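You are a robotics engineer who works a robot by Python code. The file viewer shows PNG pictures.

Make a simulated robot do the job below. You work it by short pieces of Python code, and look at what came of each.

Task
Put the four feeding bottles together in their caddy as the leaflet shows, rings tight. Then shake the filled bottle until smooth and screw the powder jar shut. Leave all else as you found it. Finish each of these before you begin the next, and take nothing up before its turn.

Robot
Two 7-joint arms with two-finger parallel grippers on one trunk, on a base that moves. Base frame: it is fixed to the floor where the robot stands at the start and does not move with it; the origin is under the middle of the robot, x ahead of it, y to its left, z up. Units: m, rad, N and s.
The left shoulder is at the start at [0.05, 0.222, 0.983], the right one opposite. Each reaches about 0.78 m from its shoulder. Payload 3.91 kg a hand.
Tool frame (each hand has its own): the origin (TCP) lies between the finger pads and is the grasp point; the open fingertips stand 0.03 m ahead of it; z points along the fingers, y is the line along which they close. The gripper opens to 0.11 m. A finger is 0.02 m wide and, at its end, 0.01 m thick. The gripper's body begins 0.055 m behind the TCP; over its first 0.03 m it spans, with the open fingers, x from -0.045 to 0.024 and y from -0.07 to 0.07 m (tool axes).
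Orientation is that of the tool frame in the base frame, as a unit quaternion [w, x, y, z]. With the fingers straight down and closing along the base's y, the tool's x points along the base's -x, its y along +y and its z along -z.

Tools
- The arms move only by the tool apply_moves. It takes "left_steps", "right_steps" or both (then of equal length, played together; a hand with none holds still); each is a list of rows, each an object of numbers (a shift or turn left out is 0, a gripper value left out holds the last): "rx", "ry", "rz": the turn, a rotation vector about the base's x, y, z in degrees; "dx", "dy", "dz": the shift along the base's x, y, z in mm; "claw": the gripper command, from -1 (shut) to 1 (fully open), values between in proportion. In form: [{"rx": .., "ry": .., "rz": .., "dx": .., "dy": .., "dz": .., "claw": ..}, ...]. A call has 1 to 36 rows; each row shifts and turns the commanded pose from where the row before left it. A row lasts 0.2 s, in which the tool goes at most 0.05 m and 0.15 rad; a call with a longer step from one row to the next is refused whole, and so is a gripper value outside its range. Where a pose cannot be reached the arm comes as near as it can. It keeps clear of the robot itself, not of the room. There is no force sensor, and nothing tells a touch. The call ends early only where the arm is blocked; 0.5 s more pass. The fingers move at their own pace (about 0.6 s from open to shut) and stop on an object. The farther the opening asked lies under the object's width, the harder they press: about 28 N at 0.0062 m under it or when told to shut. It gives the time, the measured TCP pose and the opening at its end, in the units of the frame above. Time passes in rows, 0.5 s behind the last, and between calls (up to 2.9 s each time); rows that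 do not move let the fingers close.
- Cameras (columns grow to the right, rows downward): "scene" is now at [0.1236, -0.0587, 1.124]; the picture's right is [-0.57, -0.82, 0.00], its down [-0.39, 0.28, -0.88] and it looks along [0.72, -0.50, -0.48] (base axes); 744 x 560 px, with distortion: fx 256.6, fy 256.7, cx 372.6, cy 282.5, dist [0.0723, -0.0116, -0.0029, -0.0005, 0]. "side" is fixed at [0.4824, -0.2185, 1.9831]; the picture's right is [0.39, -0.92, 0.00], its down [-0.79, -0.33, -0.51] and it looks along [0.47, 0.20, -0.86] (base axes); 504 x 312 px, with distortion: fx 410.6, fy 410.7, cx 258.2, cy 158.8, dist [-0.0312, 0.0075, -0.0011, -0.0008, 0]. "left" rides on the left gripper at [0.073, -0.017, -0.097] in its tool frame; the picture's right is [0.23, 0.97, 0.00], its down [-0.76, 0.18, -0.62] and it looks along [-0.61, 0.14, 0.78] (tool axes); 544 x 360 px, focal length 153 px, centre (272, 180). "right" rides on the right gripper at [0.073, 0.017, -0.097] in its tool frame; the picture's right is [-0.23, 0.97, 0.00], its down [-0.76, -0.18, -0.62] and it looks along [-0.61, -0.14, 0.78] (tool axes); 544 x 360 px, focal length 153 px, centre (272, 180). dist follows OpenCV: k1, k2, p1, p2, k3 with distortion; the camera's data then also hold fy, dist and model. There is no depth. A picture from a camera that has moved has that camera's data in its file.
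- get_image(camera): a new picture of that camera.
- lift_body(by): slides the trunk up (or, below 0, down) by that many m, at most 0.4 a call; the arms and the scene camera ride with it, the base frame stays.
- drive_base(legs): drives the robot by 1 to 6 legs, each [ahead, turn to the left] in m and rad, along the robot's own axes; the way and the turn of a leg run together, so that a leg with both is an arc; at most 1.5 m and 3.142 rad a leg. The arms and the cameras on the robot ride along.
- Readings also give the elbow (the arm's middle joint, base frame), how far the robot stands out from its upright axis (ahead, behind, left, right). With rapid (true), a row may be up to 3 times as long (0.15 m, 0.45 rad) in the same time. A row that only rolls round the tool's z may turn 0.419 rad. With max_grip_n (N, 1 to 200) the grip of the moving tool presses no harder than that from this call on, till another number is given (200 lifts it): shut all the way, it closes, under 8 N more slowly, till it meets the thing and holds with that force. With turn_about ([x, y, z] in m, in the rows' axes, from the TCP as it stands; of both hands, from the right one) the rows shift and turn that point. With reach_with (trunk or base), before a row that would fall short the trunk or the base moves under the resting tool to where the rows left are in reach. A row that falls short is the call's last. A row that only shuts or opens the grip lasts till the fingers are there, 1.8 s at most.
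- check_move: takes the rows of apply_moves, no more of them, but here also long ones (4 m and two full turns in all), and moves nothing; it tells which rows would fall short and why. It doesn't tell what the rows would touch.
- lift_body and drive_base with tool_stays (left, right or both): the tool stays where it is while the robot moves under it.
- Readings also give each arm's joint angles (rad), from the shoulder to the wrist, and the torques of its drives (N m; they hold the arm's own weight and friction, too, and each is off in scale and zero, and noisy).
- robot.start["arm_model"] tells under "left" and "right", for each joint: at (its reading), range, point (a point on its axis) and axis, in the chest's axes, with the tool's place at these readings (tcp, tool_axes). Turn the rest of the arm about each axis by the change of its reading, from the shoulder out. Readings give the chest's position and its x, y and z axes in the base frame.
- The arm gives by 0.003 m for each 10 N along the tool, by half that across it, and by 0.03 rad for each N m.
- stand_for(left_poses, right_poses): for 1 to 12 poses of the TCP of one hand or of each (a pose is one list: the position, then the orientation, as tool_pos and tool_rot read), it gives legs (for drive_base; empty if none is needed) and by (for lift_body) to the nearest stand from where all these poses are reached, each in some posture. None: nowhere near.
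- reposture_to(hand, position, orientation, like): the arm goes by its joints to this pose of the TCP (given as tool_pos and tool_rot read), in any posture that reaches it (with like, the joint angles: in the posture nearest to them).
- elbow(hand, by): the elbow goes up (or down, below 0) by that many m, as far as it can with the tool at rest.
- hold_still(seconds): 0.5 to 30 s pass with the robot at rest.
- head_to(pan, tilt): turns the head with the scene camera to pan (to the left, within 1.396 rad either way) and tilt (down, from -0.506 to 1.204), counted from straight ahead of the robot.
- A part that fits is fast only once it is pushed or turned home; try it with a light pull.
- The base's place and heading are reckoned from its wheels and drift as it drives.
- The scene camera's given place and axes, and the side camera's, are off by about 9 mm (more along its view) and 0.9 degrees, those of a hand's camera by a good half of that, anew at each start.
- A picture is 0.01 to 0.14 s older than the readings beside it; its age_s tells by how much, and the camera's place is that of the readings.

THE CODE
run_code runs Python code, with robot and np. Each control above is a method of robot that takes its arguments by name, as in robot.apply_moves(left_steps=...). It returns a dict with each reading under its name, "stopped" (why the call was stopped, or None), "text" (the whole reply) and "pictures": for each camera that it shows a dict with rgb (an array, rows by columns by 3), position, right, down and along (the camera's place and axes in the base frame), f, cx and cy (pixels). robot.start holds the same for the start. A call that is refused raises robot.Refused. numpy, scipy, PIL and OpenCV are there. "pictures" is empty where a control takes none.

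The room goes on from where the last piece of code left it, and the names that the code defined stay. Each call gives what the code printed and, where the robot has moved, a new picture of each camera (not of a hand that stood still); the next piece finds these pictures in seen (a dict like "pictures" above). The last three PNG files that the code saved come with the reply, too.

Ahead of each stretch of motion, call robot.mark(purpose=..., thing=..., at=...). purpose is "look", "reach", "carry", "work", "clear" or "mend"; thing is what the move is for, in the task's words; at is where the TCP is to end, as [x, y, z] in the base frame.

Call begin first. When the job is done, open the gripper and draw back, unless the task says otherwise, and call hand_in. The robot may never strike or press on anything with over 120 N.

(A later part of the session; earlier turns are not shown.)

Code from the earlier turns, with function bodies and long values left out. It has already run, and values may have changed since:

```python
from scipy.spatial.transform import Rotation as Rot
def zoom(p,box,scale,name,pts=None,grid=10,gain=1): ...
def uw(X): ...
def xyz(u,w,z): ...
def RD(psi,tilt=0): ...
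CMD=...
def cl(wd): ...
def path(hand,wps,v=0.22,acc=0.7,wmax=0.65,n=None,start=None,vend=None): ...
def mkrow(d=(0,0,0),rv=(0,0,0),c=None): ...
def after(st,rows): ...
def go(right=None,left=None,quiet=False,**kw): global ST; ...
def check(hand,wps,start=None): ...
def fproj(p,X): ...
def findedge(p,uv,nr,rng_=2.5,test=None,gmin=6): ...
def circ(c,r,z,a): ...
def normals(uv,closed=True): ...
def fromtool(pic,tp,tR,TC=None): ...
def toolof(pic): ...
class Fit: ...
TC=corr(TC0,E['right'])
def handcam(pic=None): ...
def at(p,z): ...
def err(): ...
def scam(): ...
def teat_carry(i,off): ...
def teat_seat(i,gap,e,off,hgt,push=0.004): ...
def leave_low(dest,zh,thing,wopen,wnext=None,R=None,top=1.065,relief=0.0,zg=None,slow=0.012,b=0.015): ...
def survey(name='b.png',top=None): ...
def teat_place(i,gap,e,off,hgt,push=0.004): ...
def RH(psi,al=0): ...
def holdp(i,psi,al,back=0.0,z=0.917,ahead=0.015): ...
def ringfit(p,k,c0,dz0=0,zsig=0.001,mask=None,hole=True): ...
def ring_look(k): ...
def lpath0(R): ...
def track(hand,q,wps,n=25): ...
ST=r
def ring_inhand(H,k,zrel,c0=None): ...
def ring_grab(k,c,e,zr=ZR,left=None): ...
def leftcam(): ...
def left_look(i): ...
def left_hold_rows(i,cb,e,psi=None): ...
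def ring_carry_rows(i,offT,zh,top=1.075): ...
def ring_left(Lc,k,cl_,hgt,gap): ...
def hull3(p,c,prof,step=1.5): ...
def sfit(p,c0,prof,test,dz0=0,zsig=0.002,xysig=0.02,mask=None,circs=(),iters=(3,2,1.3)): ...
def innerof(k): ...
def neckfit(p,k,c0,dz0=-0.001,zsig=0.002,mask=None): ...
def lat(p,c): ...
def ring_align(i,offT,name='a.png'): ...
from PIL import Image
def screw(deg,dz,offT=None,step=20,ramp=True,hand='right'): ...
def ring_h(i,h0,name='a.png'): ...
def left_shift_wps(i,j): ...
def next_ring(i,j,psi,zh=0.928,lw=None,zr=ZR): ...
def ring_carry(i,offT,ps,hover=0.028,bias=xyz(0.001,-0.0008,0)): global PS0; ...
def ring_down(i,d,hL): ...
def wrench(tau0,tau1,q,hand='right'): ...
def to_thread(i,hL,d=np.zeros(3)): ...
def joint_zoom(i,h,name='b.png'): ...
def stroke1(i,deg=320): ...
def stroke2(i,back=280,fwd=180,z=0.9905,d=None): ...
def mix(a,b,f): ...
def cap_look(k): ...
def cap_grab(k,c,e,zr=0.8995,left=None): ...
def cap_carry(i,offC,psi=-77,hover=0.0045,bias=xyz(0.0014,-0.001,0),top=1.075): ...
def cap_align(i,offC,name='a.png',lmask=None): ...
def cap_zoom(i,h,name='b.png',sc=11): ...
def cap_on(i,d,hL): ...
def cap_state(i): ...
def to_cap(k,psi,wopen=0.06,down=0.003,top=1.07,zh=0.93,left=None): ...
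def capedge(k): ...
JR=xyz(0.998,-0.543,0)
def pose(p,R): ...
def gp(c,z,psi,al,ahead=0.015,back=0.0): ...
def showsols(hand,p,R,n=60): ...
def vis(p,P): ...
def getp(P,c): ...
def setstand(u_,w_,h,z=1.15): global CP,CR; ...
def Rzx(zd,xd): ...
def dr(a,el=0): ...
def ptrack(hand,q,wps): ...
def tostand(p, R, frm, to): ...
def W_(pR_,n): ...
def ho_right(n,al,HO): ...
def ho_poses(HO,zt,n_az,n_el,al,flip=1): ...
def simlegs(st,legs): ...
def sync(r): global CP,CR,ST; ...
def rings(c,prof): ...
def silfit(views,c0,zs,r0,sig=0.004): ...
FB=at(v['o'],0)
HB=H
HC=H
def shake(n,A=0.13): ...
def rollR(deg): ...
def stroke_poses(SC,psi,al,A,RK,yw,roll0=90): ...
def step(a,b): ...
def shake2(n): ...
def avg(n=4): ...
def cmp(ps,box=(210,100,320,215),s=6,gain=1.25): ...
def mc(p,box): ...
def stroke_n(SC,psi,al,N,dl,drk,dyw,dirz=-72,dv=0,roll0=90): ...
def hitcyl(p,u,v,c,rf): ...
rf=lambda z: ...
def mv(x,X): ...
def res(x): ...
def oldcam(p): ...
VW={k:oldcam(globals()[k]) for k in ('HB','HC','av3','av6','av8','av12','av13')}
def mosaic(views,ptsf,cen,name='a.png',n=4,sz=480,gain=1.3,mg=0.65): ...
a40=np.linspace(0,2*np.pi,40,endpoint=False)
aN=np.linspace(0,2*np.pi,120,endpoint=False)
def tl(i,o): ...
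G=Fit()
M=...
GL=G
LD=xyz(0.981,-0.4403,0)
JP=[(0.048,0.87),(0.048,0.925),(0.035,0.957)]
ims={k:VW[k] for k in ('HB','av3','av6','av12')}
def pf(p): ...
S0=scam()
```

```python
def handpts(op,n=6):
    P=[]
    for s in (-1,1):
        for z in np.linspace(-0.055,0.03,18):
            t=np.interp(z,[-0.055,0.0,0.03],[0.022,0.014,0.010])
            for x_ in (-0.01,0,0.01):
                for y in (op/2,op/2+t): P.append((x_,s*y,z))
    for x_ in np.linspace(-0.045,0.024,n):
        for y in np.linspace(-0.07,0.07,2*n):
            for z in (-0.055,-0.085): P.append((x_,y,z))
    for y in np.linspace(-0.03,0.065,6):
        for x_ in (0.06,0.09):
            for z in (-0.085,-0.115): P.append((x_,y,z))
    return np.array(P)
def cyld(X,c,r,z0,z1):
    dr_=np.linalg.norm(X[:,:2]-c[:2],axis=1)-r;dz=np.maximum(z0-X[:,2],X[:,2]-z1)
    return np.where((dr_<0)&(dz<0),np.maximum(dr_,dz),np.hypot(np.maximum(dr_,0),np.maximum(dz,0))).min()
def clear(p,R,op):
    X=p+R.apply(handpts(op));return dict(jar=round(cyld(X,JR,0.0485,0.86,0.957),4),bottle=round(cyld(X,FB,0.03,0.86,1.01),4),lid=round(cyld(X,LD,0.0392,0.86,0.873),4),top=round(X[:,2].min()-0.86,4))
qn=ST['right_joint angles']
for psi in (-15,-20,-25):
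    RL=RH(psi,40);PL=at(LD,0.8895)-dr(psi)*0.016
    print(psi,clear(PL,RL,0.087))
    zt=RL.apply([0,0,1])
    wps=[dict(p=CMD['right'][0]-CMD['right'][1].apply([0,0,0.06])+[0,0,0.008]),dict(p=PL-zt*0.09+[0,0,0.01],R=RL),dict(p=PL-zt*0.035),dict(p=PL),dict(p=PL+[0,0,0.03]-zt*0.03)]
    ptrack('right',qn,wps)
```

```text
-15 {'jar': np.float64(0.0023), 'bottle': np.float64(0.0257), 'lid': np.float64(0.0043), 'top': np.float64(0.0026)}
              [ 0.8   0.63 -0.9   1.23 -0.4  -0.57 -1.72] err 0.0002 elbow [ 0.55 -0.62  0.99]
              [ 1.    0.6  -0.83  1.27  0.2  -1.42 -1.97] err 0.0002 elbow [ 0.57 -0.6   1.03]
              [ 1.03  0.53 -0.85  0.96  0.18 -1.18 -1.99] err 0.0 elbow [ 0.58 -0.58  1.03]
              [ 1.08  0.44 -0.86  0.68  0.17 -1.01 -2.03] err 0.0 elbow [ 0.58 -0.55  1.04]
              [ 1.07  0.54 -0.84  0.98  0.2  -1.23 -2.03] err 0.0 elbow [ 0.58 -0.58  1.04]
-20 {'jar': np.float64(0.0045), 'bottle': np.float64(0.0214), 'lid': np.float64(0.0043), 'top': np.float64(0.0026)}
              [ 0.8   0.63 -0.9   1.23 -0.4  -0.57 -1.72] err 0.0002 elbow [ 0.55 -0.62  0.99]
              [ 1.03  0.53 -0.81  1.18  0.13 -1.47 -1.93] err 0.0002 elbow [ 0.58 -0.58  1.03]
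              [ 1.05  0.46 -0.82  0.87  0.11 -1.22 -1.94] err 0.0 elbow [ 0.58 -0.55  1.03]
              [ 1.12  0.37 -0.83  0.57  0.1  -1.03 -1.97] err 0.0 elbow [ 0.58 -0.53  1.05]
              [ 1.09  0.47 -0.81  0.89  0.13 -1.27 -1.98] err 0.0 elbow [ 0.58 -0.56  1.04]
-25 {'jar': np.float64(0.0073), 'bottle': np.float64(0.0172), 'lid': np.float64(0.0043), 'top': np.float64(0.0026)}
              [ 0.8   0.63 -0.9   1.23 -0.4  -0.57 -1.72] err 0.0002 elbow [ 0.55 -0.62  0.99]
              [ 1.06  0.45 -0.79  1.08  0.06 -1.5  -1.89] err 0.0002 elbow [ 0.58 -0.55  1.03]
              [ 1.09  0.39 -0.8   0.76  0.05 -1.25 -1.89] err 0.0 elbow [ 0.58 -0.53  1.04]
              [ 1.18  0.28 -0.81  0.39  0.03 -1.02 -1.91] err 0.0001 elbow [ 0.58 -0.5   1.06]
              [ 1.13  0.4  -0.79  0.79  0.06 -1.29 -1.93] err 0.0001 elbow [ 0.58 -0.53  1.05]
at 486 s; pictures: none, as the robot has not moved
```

```python
psiL=-21;RL=RH(psiL,40);PL=at(LD,0.8895)-dr(psiL)*0.016;ztL=RL.apply([0,0,1])
cO=cl(0.087)
r0=[mkrow((0,0,0.002),c=cO)]+[mkrow()]*1
st=after(CMD['right'],r0)
p1=st[0]-st[1].apply([0,0,0.065])+[0,0,0.012]
wps=[dict(p=p1,b=0.025),dict(p=PL-ztL*0.07+[0,0,0.003],R=RH(-17,37),b=0.02),dict(p=PL-ztL*0.035,R=RL,v=0.1)]
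rows=path('right',wps,start=st)
s_=st
for w in rows:
    s_=after(s_,[w]);c=clear(s_[0],s_[1],0.087);print(uw(s_[0]),[float(v) for v in c.values()])
ptrack('right',qn,wps)
```

```text
[ 0.9557 -0.323   0.917 ] [0.1034, 0.0121, 0.0292, 0.0222]
[ 0.9225 -0.3363  0.9299] [0.11, 0.023, 0.0491, 0.0351]
[ 0.9121 -0.3505  0.9346] [0.1049, 0.0234, 0.0467, 0.042]
[ 0.9108 -0.3606  0.9357] [0.0946, 0.0183, 0.0436, 0.0469]
[ 0.9118 -0.3722  0.9362] [0.0817, 0.0136, 0.0412, 0.0518]
[ 0.9129 -0.384   0.9365] [0.07, 0.0117, 0.0403, 0.0525]
[ 0.9141 -0.3958  0.9369] [0.06, 0.0166, 0.0409, 0.0516]
[ 0.9163 -0.4062  0.9359] [0.0525, 0.025, 0.0413, 0.05]
[ 0.9199 -0.4131  0.9331] [0.0472, 0.0311, 0.04, 0.047]
[ 0.932  -0.4215  0.9212] [0.0345, 0.0327, 0.0268, 0.0346]
[ 0.941 -0.425  0.912] [0.0269, 0.0264, 0.0167, 0.0251]
              [ 0.8   0.65 -0.91  1.27 -0.37 -0.6  -1.73] err 0.0002 elbow [ 0.55 -0.63  0.99]
              [ 1.    0.54 -0.83  1.13  0.1  -1.34 -1.93] err 0.0002 elbow [ 0.57 -0.58  1.03]
              [ 1.06  0.45 -0.83  0.85  0.1  -1.23 -1.93] err 0.0 elbow [ 0.58 -0.55  1.04]
at 486 s; pictures: none, as the robot has not moved
```

```python
robot.mark(purpose='clear',thing='filled bottle',at=[float(v) for v in p1])
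r=go([mkrow(c=cO)])
robot.mark(purpose='reach',thing='lid of the powder jar',at=[float(v) for v in PL])
r=go(path('right',wps));print(uw(r['right_elbow']),np.round(uw(err())*1e3,1))
HE=handcam(avg())
zoom(HE,(150,60,450,260),5,'a.png',pts=fproj(HE,np.vstack([circ(LD,0.0392,0.873,a40)]+[circ(JR,r_,z_,a40) for r_,z_ in JP])+err()*-1),gain=1.2)
```

```text
right t 487.3 uwz [ 0.9683 -0.319   0.9123] err mm [-0.4 -0.7  2.4] deg [-0.04  0.11  0.06] width 0.0863 q [0.949, 0.394, -0.841, 0.705, -0.635, -0.304, -1.581] tau [15.81, 2.98, 2.85, 3.94, -0.19, 0.0, -0.06] chest z 1.1583
right t 490.1 uwz [ 0.9402 -0.4257  0.9109] err mm [-0.8 -0.7 -1.1] deg [ 0.07 -0.28 -0.12] width 0.0863 q [1.061, 0.45, -0.836, 0.85, 0.106, -1.225, -1.92] tau [16.9, 2.22, 3.26, 3.23, -0.51, 0.38, -0.08] chest z 1.1583
[ 0.5797 -0.5526  1.034 ] [-0.3 -0.  -0.8]
at 490 s; pictures: scene, right, side, a.png
```

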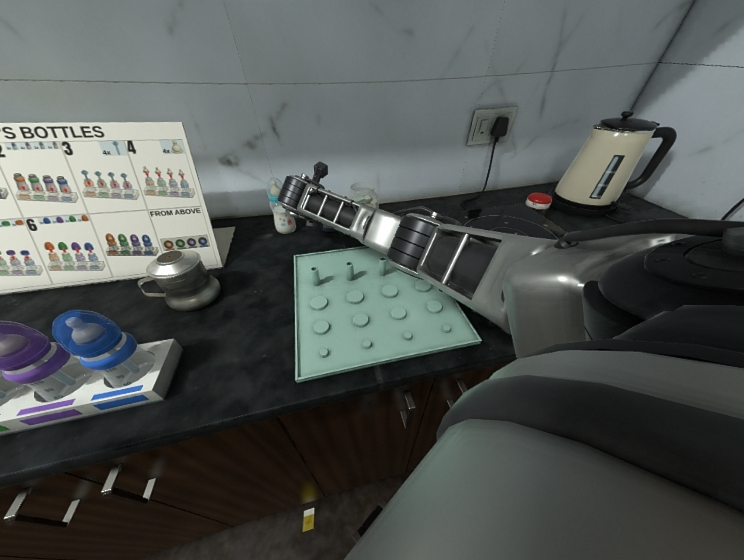

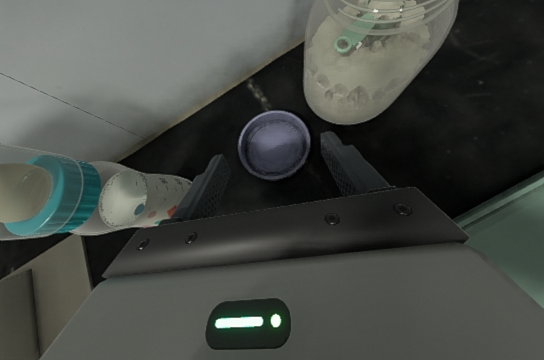

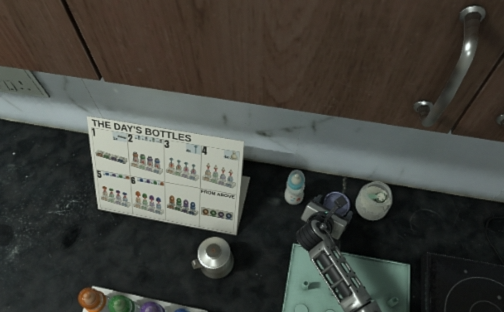

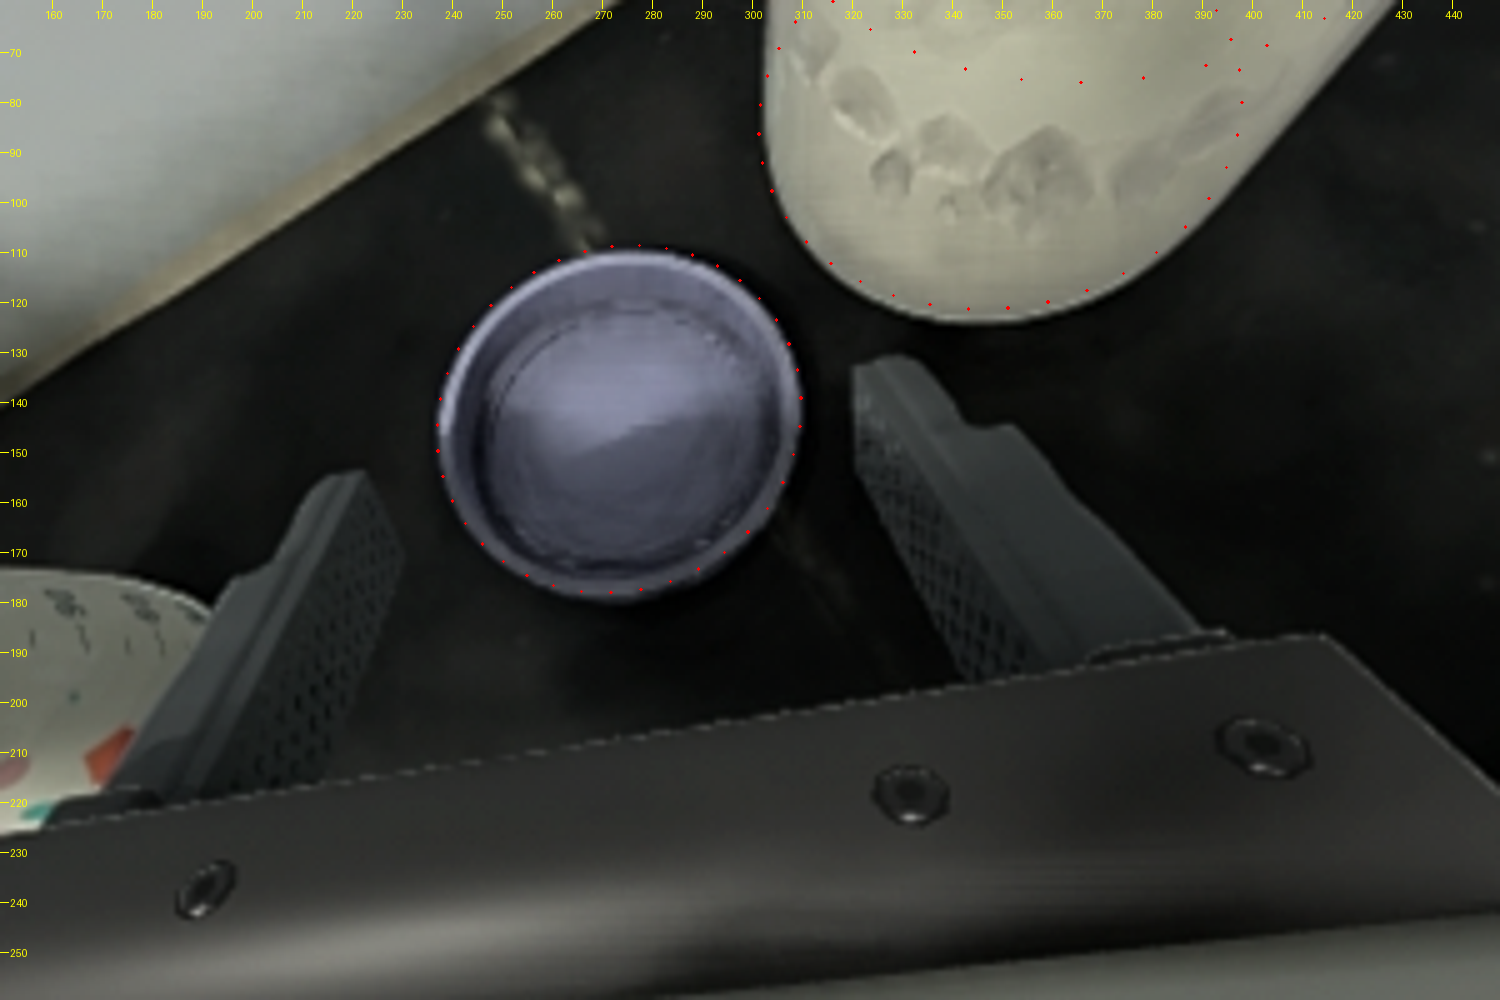

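```python
def lidfit(p,c0,r=0.0392,zs=0.001,test=tl,mask=None):
    G=Fit();G.add('c',c0,[0.01,0.01,zs])
    for rg in (3.5,2,1.3):
        uv=fproj(p,circ(G.v['c'],r,G.v['c'][2],aN));nr=normals(uv);q,ok=findedge(p,uv,nr,rg,test)
        if mask is not None: ok&=mask(uv)
        G.solve(lambda d:[((fproj(p,circ(d['c'],r,d['c'][2],aN[ok]))-q[ok])*nr[ok]).sum(1)/0.4],loss='cauchy')
    return G.v['c'],ok.sum()
c,n=lidfit(HE,at(LD,0.8738));print(uw(c),n)
PL=at(c,0.8895+0.0005)-dr(psiL)*0.0155
print(uw(PL))
robot.mark(purpose='reach',thing='lid of the powder jar',at=[float(v) for v in PL])
r=go(path('right',[dict(p=PL)],v=0.06));print(np.round(uw(err())*1e3,1))
HF=handcam(avg());c2,n=lidfit(HF,c);print(uw(c2),n,'in tool',RL.inv().apply(c2-[0,0,0.0065]-PL).round(4))
zoom(HF,(170,80,420,240),6,'a.png',pts=fproj(HF,circ(c2,0.0392,c2[2],a40)),gain=1.3)
```

```text
[ 0.9805 -0.4399  0.8728] 109
[ 0.966  -0.4344  0.89  ]
right t 491.5 uwz [ 0.9645 -0.4339  0.8904] err mm [-1.5  0.5  0.4] deg [ 0.07 -0.28 -0.12] width 0.0863 q [1.134, 0.36, -0.845, 0.541, 0.096, -1.03, -1.946] tau [17.46, 2.01, 1.66, 3.33, -0.61, 0.42, -0.01] chest z 1.1583
[-0.8  1.   1. ]
[ 0.9803 -0.4413  0.8708] 83 in tool [-0.0095  0.0013  0.0286]
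at 492 s; pictures: scene, right, side, a.png
```

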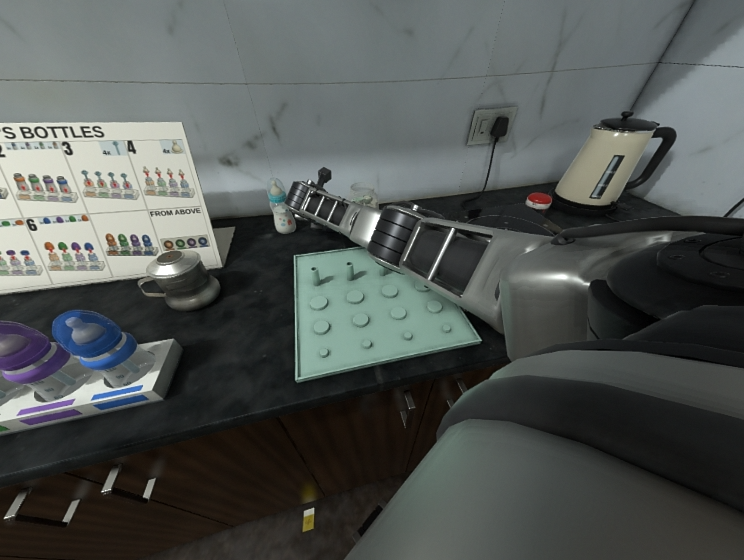

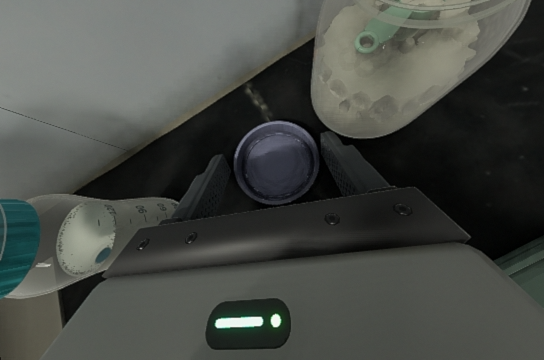

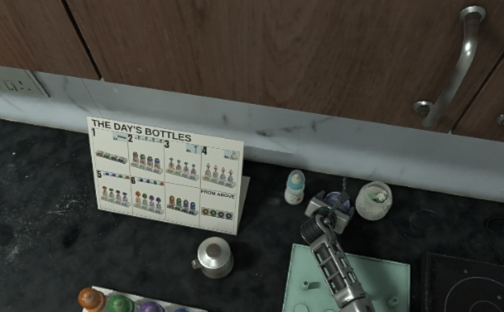

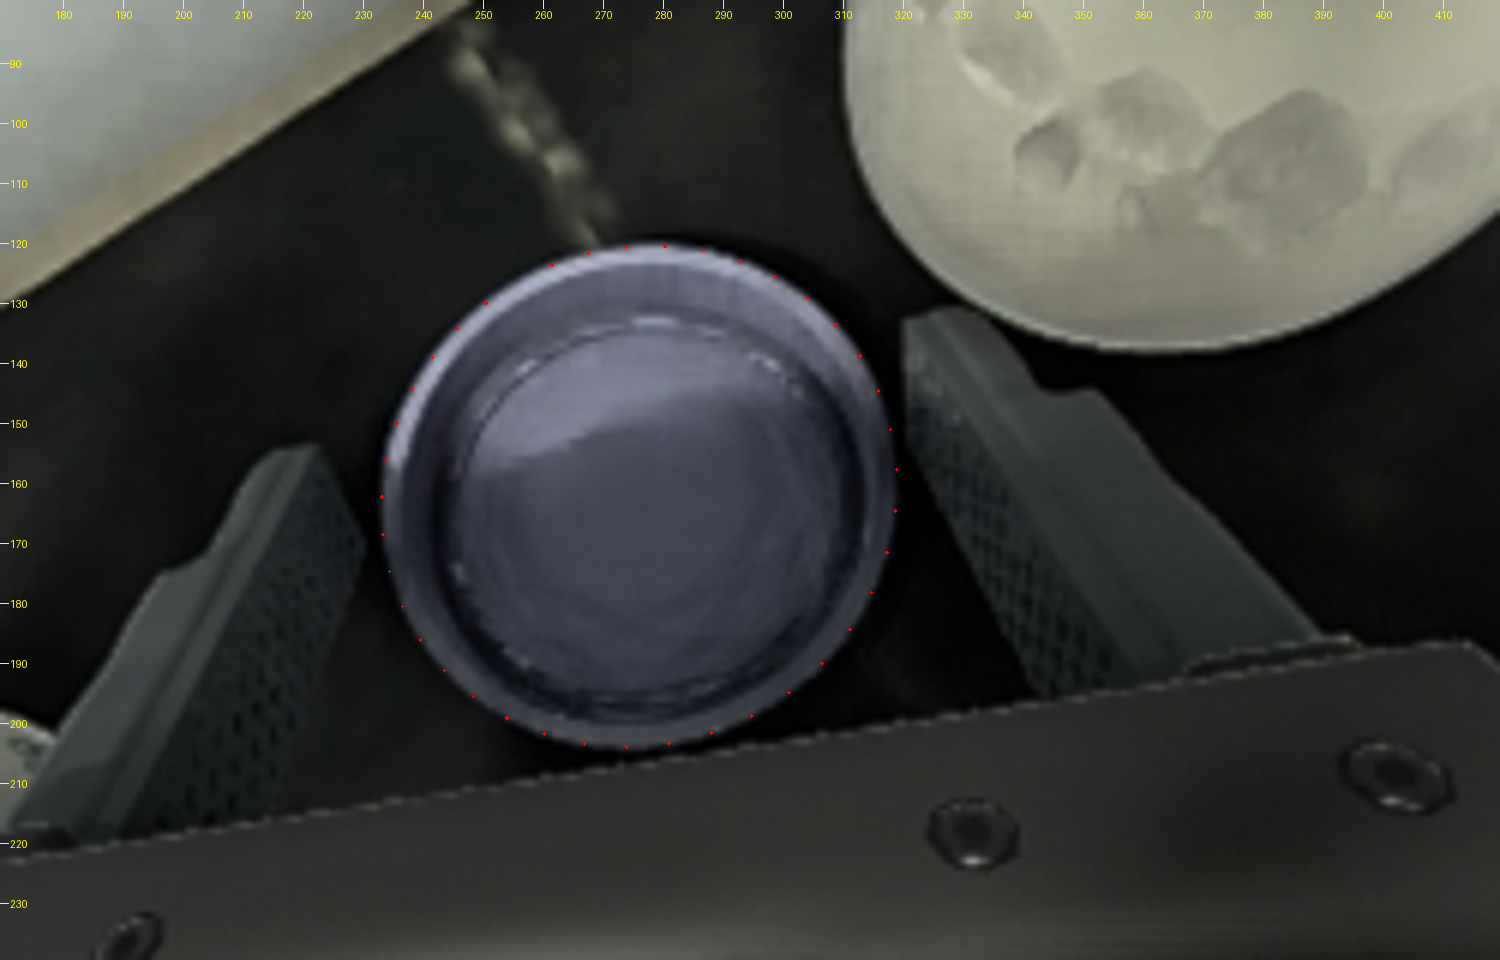

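```python
d=RL.apply([0,0.0008,0])+dr(psiL)*0.0005+[0,0,-0.0022]
r=go([mkrow(d),mkrow(c=-1)]);print(np.round(uw(err())*1e3,1))
HG=handcam(avg());c3,n=lidfit(HG,c2,zs=0.002,mask=lambda uv:(np.abs(uv[:,1]-160)>18));print(uw(c3),n,'in tool',RL.inv().apply(c3-[0,0,0.0065]-CMD['right'][0]).round(4))
zoom(HG,(170,80,420,240),6,'a.png',pts=fproj(HG,circ(c3,0.0392,c3[2],a40)),gain=1.3)
```

```text
right t 493.2 uwz [ 0.9661 -0.4349  0.8888] err mm [-0.1  0.4  1. ] deg [ 0.18 -0.31  0.18] width 0.0746 q [1.133, 0.358, -0.845, 0.531, 0.094, -1.019, -1.944] tau [15.03, 2.09, 1.67, 2.97, -0.22, 0.24, -0.01] chest z 1.1583
[0.  0.6 1. ]
[ 0.9804 -0.4405  0.8707] 63 in tool [-0.0084 -0.0002  0.0267]
at 493 s; pictures: scene, right, side, a.png
```

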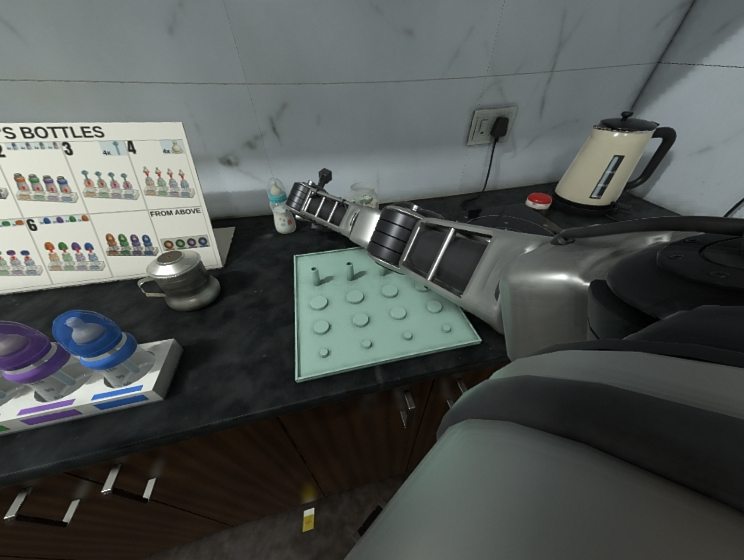

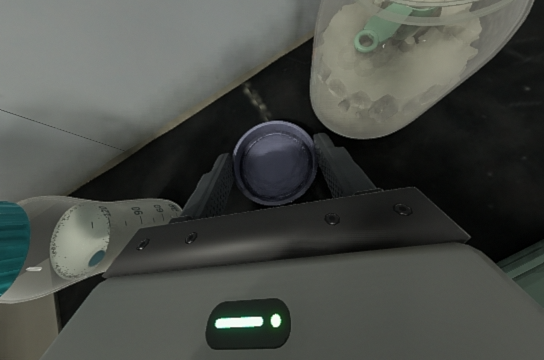

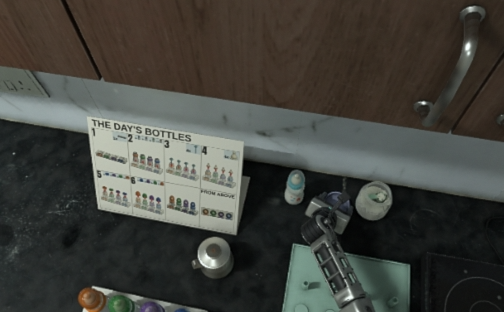

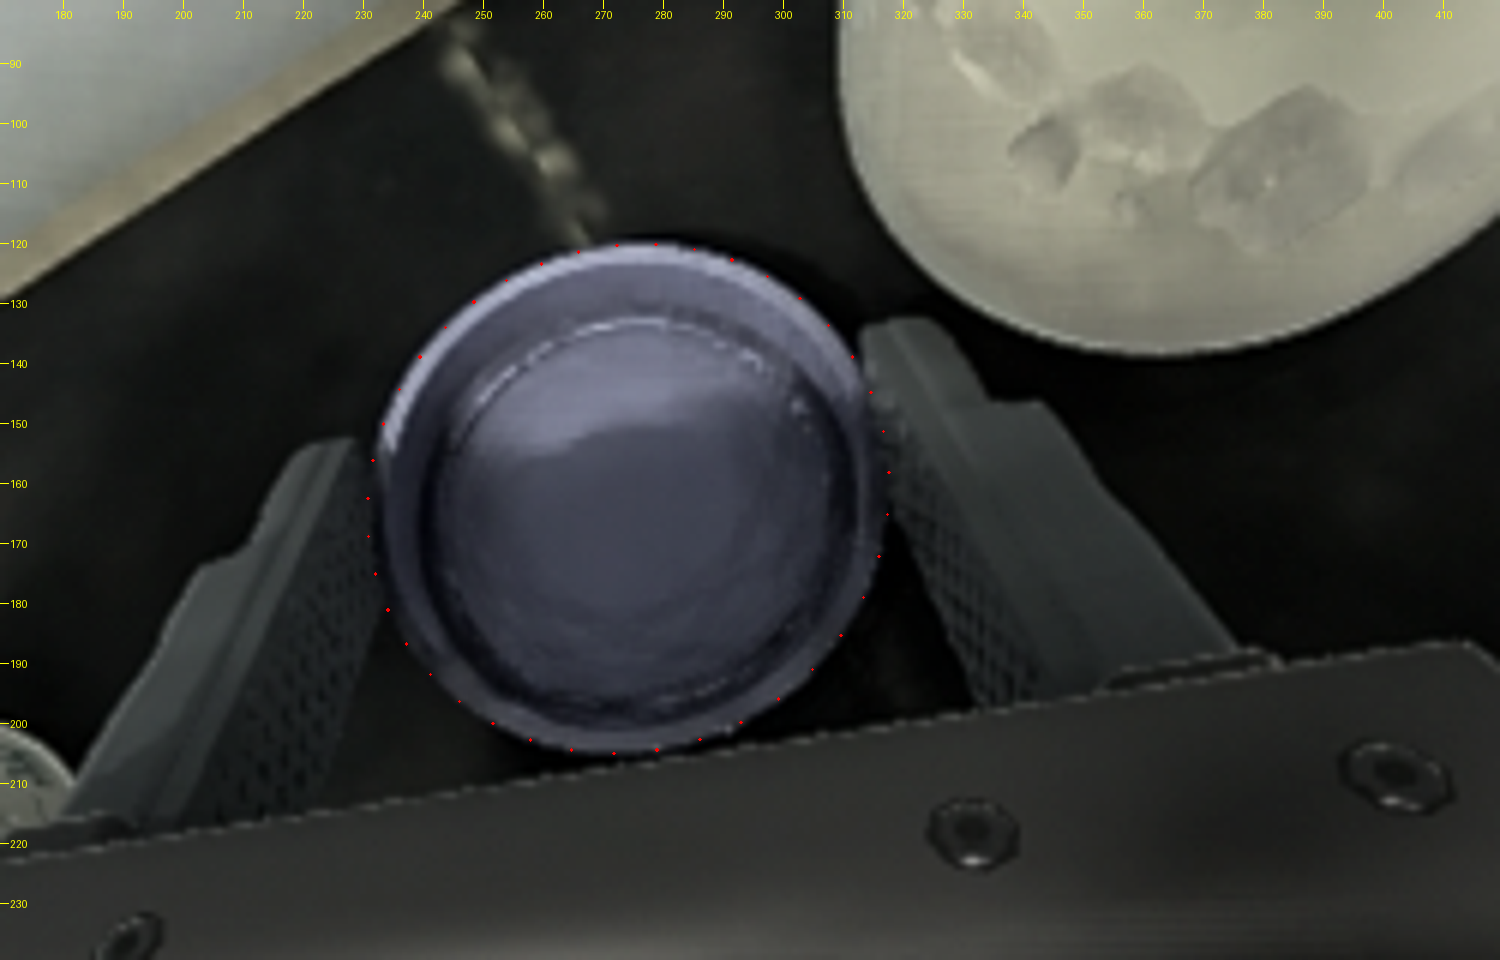

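```python
HO=xyz(0.60,-0.25,1.17)
hr,hl,nL=ho_poses(HO,dr(80,-20),112,20,40,flip=-1)
cT=np.array([-0.008,0,0.026])
hr=(HO-hr[1].apply(cT),hr[1]);hl=(HO+nL*0.0235,hl[1])
print('right',uw(hr[0]),[uw(hr[1].apply(e)).round(2) for e in np.eye(3)])
print('left',uw(hl[0]),[uw(hl[1].apply(e)).round(2) for e in np.eye(3)], 'n check',uw(hr[1].apply(RL.inv().apply([0,0,-1]))),uw(nL))
from scipy.spatial.distance import cdist
def hp(hand,op):
    P=handpts(op)
    if hand=='left': P=P*[1,-1,1]
    return P
print('gap',cdist(hr[0]+hr[1].apply(hp('right',0.075)),hl[0]+hl[1].apply(hp('left',0.095))).min())
pR1=CMD['right'][0]+[0,0,0.04]-dr(psiL)*0.03
wR=[dict(p=pR1,b=0.03,v=0.1),dict(p=xyz(0.80,-0.40,1.05),R=RH(15,30),b=0.1),dict(p=hr[0],R=hr[1])]
qR1=ptrack('right',ST['right_joint angles'],wR)
wL=[dict(p=xyz(0.52,-0.07,1.15),R=RH(-25,42)*Rot.from_euler('z',-60,degrees=True),b=0.06),dict(p=hl[0]+nL*0.05,R=hl[1])]
qL1=ptrack('left',ST['left_joint angles'],wL+[dict(p=hl[0])])
print(uw(CMD['left'][0]),CMD['left'][2],cl(0.096),uw(ST['left_tool_pos']))
print(len(path('right',wR)),len(path('left',wL)))
```

```text
right [ 0.6007 -0.277   1.1728] [array([ 0.59, -0.36, -0.72]), array([-0.79, -0.08, -0.6 ]), array([ 0.15,  0.93, -0.33])]
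left [ 0.5917 -0.2295  1.178 ] [array([-0.79, -0.08, -0.6 ]), array([ 0.5 ,  0.48, -0.72]), array([ 0.35, -0.87, -0.34])] n check [-0.352   0.8713  0.342 ] [-0.352   0.8713  0.342 ]
gap 0.0333552079556801
              [ 1.07  0.47 -0.83  0.91  0.12 -1.28 -1.94] err 0.0 elbow [ 0.58 -0.56  1.04]
              [ 0.87  0.94 -0.73  1.97  0.41 -1.33 -2.16] err 0.0002 elbow [ 0.55 -0.7   1.05]
              [ 0.76  0.37 -0.1   2.21  1.13 -1.54 -0.68] err 0.0 elbow [ 0.54 -0.56  0.97]
              [ 1.85  0.95 -1.5   1.94  1.76 -0.95 -2.  ] err 0.0001 elbow [0.14 0.11 1.21]
              [ 1.81  0.6  -1.58  1.5   2.75 -0.91 -0.21] err 0.0 elbow [0.24 0.07 1.22]
              [ 1.79  0.5  -1.6   1.5   2.73 -0.8  -0.19] err 0.0 elbow [0.26 0.06 1.21]
[ 0.4565 -0.0027  1.0726] 0.7455 0.7454545454545456 [ 0.4567 -0.0028  1.074 ]
25 29
at 493 s; pictures: none, as the robot has not moved
```

```python
for h in ('left','right'): print(h,[j['range'] for j in robot.start['arm_model'][h]['joints']] if 'joints' in robot.start['arm_model'][h] else robot.start['arm_model'][h].keys())
print(check('right',wR));print(check('left',wL+[dict(p=hl[0])]))
```

```text
left dict_keys(['at', 'range', 'point', 'axis', 'slides', 'tcp', 'tool_axes'])
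right dict_keys(['at', 'range', 'point', 'axis', 'slides', 'tcp', 'tool_axes'])
every row is in reach
every row is in reach
at 493 s; pictures: scene, side
```

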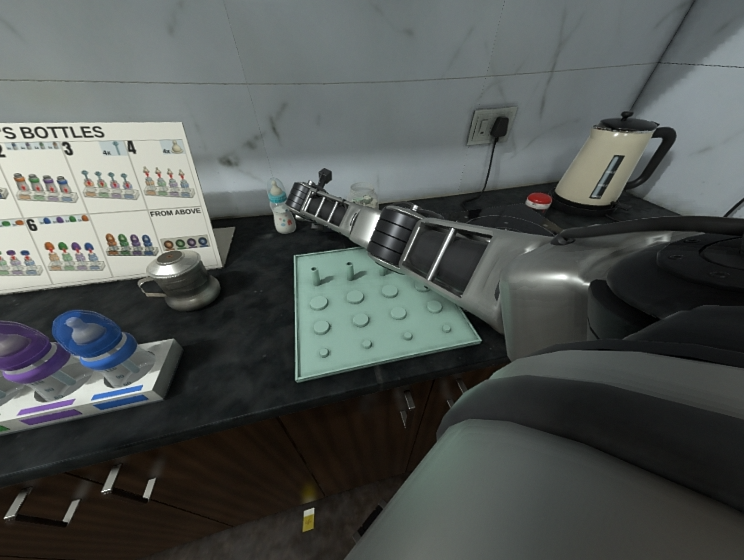

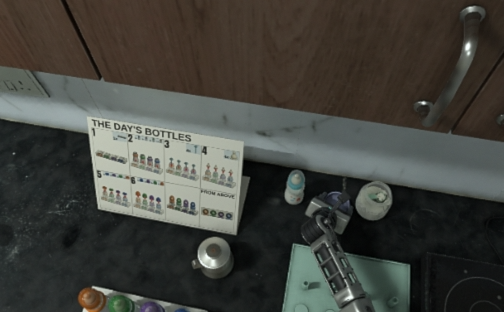

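```python
RNG={h:np.array(robot.start['arm_model'][h]['range']) for h in ('left','right')};print(RNG)
WS=xyz(0.56,-0.24,0)
def marg(h,qs): return round(float(np.minimum(np.array(qs)-RNG[h][:,0],RNG[h][:,1]-np.array(qs)).min()),2)
for HOc,zaz,zel,naz,nel in [((0.60,-0.25,1.17),80,-20,112,20),((0.62,-0.25,1.15),75,-15,110,25),((0.62,-0.25,1.15),70,-10,105,30),((0.62,-0.23,1.17),72,-15,105,22),((0.62,-0.24,1.17),70,-5,105,30),((0.60,-0.24,1.17),70,0,110,35),((0.60,-0.24,1.17),65,5,110,40)]:
    H_=xyz(*HOc);a,b,n_=ho_poses(H_,dr(zaz,zel),naz,nel,40,flip=-1);a=(H_-a[1].apply(cT),a[1]);b=(H_+n_*0.0235,b[1])
    tr=track('right',np.array(ST['right_joint angles']),wR[:2]+[dict(p=a[0],R=a[1])],n=20)
    tl_=track('left',np.array(ST['left_joint angles']),[wL[0],dict(p=b[0]+n_*0.05,R=b[1]),dict(p=b[0]),dict(p=at(WS,1.15),R=RD(0)),dict(p=at(WS,1.1),R=RD(100)),dict(p=at(WS,0.985))],n=20)
    print(HOc,zaz,zel,naz,nel,'R',tr[-1][0],marg('right',[t[0] for t in tr]),round(tr[-1][2][2],2),'\n    L',[t[0].tolist() for t in tl_[2:]],marg('left',[t[0] for t in tl_]),max(t[1] for t in tl_), uw(b[1].apply([1,0,0])).round(2))
```

```text
{'left': array([[-1.1519,  2.9671],
       [-0.4014,  2.5656],
       [-2.5656,  2.5656],
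       [ 0.0349,  2.5133],
       [-2.8623,  2.8623],
       [-2.0071,  2.0071],
       [-3.002 ,  3.002 ]]), 'right': array([[-1.1519,  2.9671],
       [-0.4014,  2.5656],
       [-2.5656,  2.5656],
       [ 0.0349,  2.5133],
       [-2.8623,  2.8623],
       [-2.0071,  2.0071],
       [-3.002 ,  3.002 ]])}
(0.6, -0.25, 1.17) 80 -20 112 20 R [ 0.76  0.37 -0.1   2.21  1.12 -1.54 -0.68] 0.3 0.97 
    L [[1.79, 0.5, -1.6, 1.5, 2.73, -0.8, -0.19], [2.35, -0.09, -2.09, 1.2, 2.51, -1.45, 0.5], [2.47, -0.23, -2.41, 1.3, 2.83, -1.21, 2.07], [2.3, -0.3, -2.5, 1.41, 2.78, -0.93, 2.11]] 0.03 0.0002 [-0.79 -0.08 -0.6 ]
(0.62, -0.25, 1.15) 75 -15 110 25 R [ 0.6   0.4  -0.08  2.23  1.06 -1.33 -0.76] 0.28 0.94 
    L [[1.77, 0.4, -1.6, 1.35, 2.66, -0.91, -0.27], [2.34, -0.08, -2.06, 1.2, 2.48, -1.46, 0.52], [2.47, -0.23, -2.41, 1.3, 2.83, -1.21, 2.07], [2.3, -0.3, -2.5, 1.41, 2.78, -0.93, 2.11]] 0.03 0.0002 [-0.77  0.03 -0.63]
(0.62, -0.25, 1.15) 70 -10 105 30 R [ 0.52  0.36 -0.09  2.3   0.91 -1.24 -0.69] 0.21 0.92 
    L [[1.79, 0.32, -1.59, 1.23, 2.63, -1.07, -0.31], [2.32, -0.07, -2.04, 1.2, 2.45, -1.47, 0.53], [2.47, -0.22, -2.4, 1.3, 2.82, -1.21, 2.08], [2.3, -0.29, -2.49, 1.41, 2.76, -0.93, 2.12]] 0.04 0.0002 [-0.77  0.16 -0.62]
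(0.62, -0.23, 1.17) 72 -15 105 22 R [ 0.73  0.3  -0.16  2.23  0.86 -1.47 -0.66] 0.28 0.96 
    L [[1.76, 0.38, -1.56, 1.2, 2.76, -1.08, -0.39], [2.34, -0.08, -2.07, 1.2, 2.49, -1.46, 0.51], [2.47, -0.23, -2.41, 1.3, 2.83, -1.21, 2.07], [2.3, -0.3, -2.5, 1.41, 2.78, -0.93, 2.11]] 0.03 0.0002 [-0.76  0.07 -0.64]
(0.62, -0.24, 1.17) 70 -5 105 30 R [ 0.58  0.32 -0.13  2.31  0.81 -1.25 -0.68] 0.2 0.93 
    L [[1.82, 0.33, -1.57, 1.18, 2.64, -1.13, -0.37], [2.32, -0.07, -2.04, 1.2, 2.45, -1.47, 0.53], [2.47, -0.22, -2.4, 1.3, 2.82, -1.21, 2.08], [2.3, -0.29, -2.49, 1.41, 2.76, -0.93, 2.12]] 0.04 0.0002 [-0.72  0.2  -0.66]
(0.6, -0.24, 1.17) 70 0 110 35 R [ 0.46  0.31 -0.13  2.37  0.81 -1.09 -0.74] 0.14 0.91 
    L [[1.88, 0.41, -1.6, 1.37, 2.53, -1.04, -0.29], [2.31, -0.06, -2.01, 1.2, 2.43, -1.48, 0.54], [2.45, -0.21, -2.37, 1.3, 2.79, -1.22, 2.1], [2.29, -0.28, -2.47, 1.41, 2.72, -0.94, 2.15]] 0.07 0.0002 [-0.69  0.25 -0.68]
(0.6, -0.24, 1.17) 65 5 110 40 R [ 0.35  0.24 -0.15  2.39  0.7  -0.93 -0.79] 0.12 0.89 
    L [[1.91, 0.37, -1.59, 1.33, 2.48, -1.1, -0.33], [2.3, -0.06, -2.0, 1.2, 2.41, -1.49, 0.55], [2.44, -0.19, -2.35, 1.3, 2.76, -1.23, 2.12], [2.27, -0.26, -2.45, 1.41, 2.69, -0.95, 2.17]] 0.1 0.0002 [-0.64  0.37 -0.67]
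at 493 s; pictures: none, as the robot has not moved
```

```python
wL[-1]['c']=cl(0.094)
rowsL=path('left',wL,wmax=0.7);rowsR=path('right',wR,n=len(rowsL))
lidT=np.vstack([RL.inv().apply(circ((0,0),0.039,z_,a40))+cT for z_ in (-0.0065,0.0065)])
sr,sl=CMD['right'],CMD['left'];mn=[]
cad=[xyz(0.566,w_,0) for w_ in np.linspace(-0.11,0.14,8)]
for a_,b_ in zip(rowsR,rowsL):
    sr=after(sr,[a_]);sl=after(sl,[b_])
    XR=sr[0]+sr[1].apply(np.vstack([hp('right',0.075),lidT]));XL=sl[0]+sl[1].apply(hp('left',0.095))
    mn.append((cdist(XR,XL).min(),cyld(XR,JR,0.0485,0.86,0.957),cyld(XR,FB,0.03,0.86,1.01),min(cyld(XL,c_,0.07,0.86,1.013) for c_ in cad),max(np.linalg.norm([w['rx'],w['ry'],w['rz']]) for w in (a_,b_))))
mn=np.array(mn);print(len(rowsL),len(rowsR),mn.min(0).round(3),mn[:,4].max())
if mn[:,0].min()>0.025 and mn[:,1].min()>0.005 and mn[:,3].min()>0.015 and mn[:,4].max()<8.59:
    robot.mark(purpose='carry',thing='lid of the powder jar (to the left hand, to turn it over)',at=[float(v) for v in hr[0]])
    r=go(rowsR,rowsL);print(uw(r['right_elbow']),uw(r['left_elbow']))
```

```text
27 27 [0.038 0.014 0.022 0.039 2.791] 7.83489199415027
right t 499.1 uwz [ 0.5997 -0.2774  1.1713] err mm [-1.  -0.3 -1.5] deg [0.1  0.04 0.09] width 0.0746 q [0.763, 0.412, -0.119, 2.206, 1.145, -1.501, -0.674] tau [11.24, 1.77, 2.53, 1.4, 0.09, 0.94, -0.01] chest z 1.1578
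left t 499.1 uwz [ 0.576  -0.1843  1.1967] err mm [1.9 1.6 1.6] deg [ 0.06  0.01 -0.02] width 0.0944 q [1.618, 0.569, -1.293, 1.484, 2.473, -0.997, -0.035] tau [12.38, 0.13, 6.88, 0.64, 0.42, 0.53, 0.12] chest z 1.1578
[ 0.5396 -0.5733  0.9744] [0.2494 0.0726 1.1762]
at 499 s; pictures: scene, right, left, side
```

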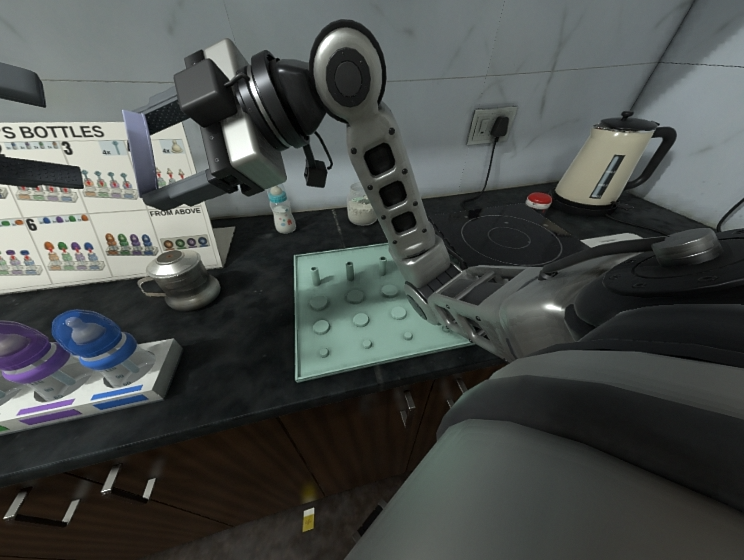

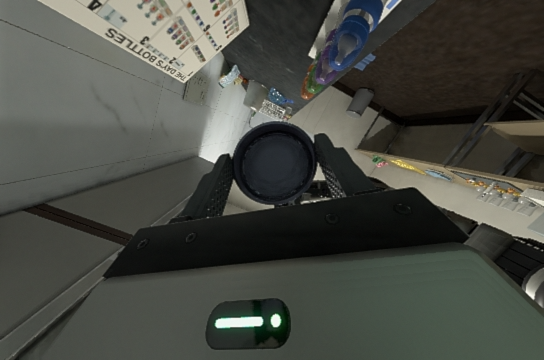

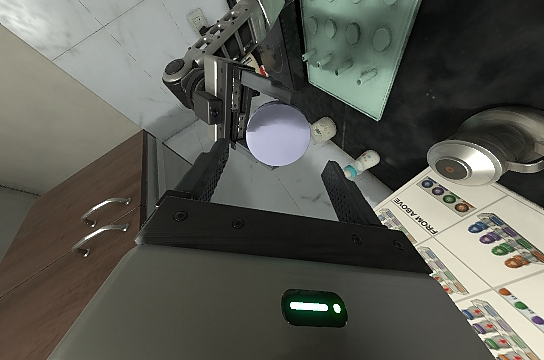

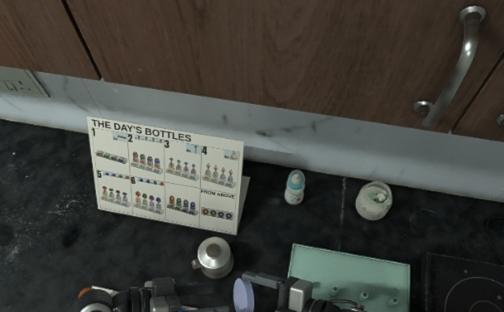

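```python
def avgc(cam,n=4):
    ims=[robot.get_image(camera=cam)['pictures'][cam] for _ in range(n)]
    a=dict(ims[0]);a['rgb']=np.mean([i['rgb'].astype(float) for i in ims],0).astype(np.uint8);return a
def c3d(c,n,r,h,a):
    e1=np.cross(n,[0.3,0.5,0.81]);e1/=np.linalg.norm(e1);e2=np.cross(n,e1)
    return c+n*h+r*(np.outer(np.cos(a),e1)+np.outer(np.sin(a),e2))
HR=handcam(avg());HL=leftcam();SS=scam();HL['rgb']=avgc('left')['rgb'];SS['rgb']=avgc('scene')['rgb']
eR=err();print(np.round(uw(eR)*1e3,1),np.round(uw(HL['err'])*1e3,1))
V3={'r':HR,'l':HL,'s':SS}
def pf(p):
    off=np.zeros(3) if p is HR else eR if p is SS else eR-HL['err']
    return fproj(p,np.vstack([c3d(HO+off,nL,0.0388,h,a40) for h in (-0.0065,0.0065)]))
mosaic(V3,pf,None,n=3,sz=640,gain=1.5,mg=0.7)
```

```text
[ 0.   0.1 -0.8] [1.8 1.4 1.9]
at 499 s; pictures: a.png
```

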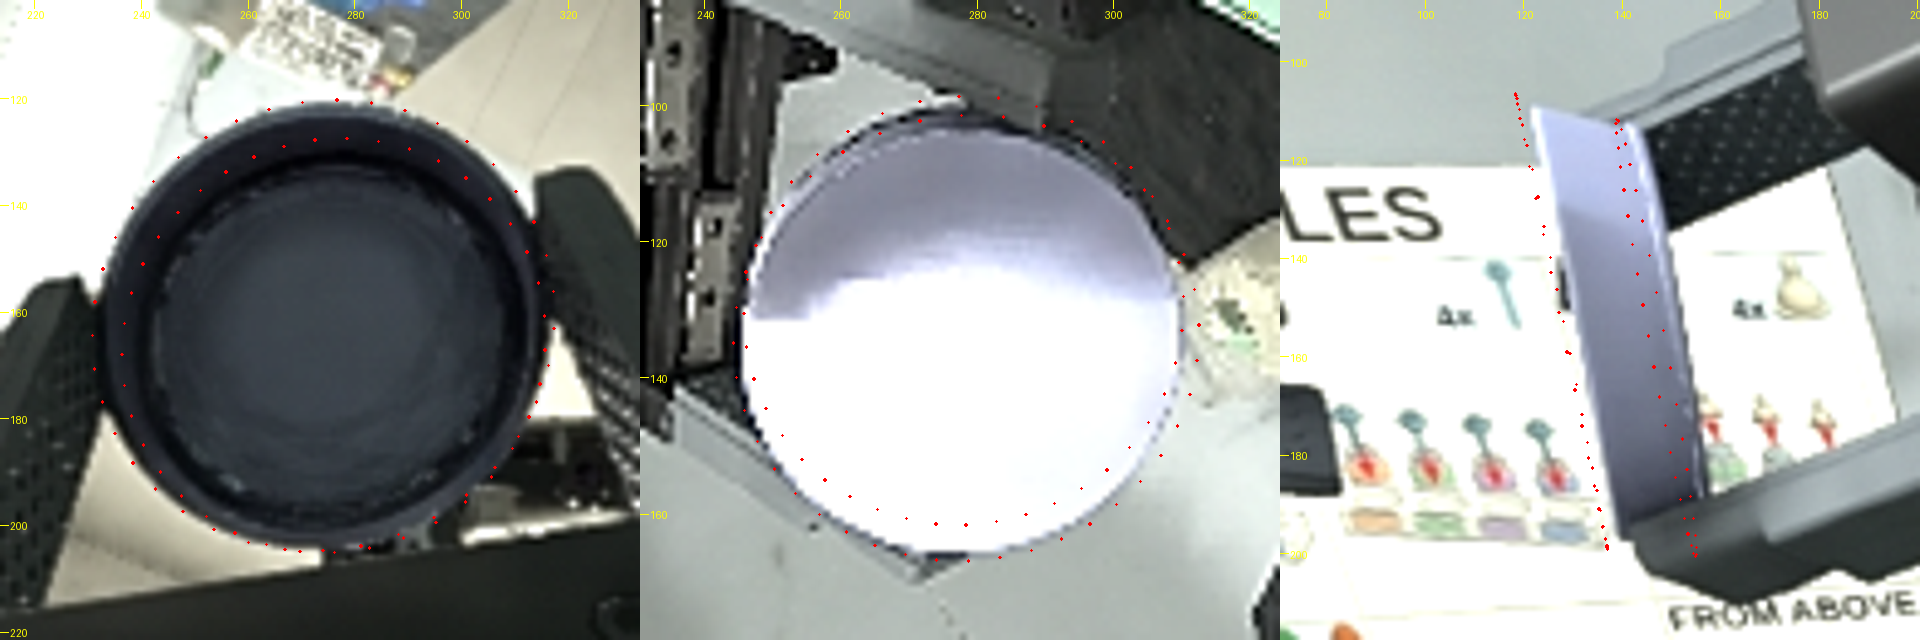

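```python
tgt=hl[0]+eR-0.6*HL['err']-nL*0.001
robot.mark(purpose='reach',thing='lid of the powder jar',at=[float(v) for v in tgt])
r=go(left=path('left',[dict(p=tgt)],v=0.09))
HR=handcam(avg());HL=leftcam();SS=scam();HL['rgb']=avgc('left')['rgb'];SS['rgb']=avgc('scene')['rgb']
eR=err();print(np.round(uw(eR)*1e3,1),np.round(uw(HL['err'])*1e3,1))
print('lid centre in left tool',hl[1].inv().apply(HO+eR-(CMD['left'][0]+HL['err'])).round(4))
V3={'r':HR,'l':HL,'s':SS}
def pf(p):
    off=np.zeros(3) if p is HR else eR if p is SS else eR-HL['err']
    return fproj(p,np.vstack([c3d(HO+off,nL,r_,h,a40) for r_,h in ((0.0384,-0.0063),(0.0373,0.0063))]))
mosaic(V3,pf,None,n=3,sz=640,gain=1.2,mg=0.85)
```

```text
left t 500.2 uwz [ 0.5894 -0.2311  1.1776] err mm [-1.6  0.1  1.9] deg [ 0.17  0.07 -0.16] width 0.0944 q [1.592, 0.478, -1.321, 1.506, 2.405, -0.89, 0.007] tau [12.38, 0.99, 6.51, 1.01, 0.37, 0.6, 0.1] chest z 1.1578
[ 0.3  0.  -0.9] [-1.   0.1  2.3]
lid centre in left tool [-0.0011  0.0024  0.0231]
at 500 s; pictures: scene, left, side, a.png
```

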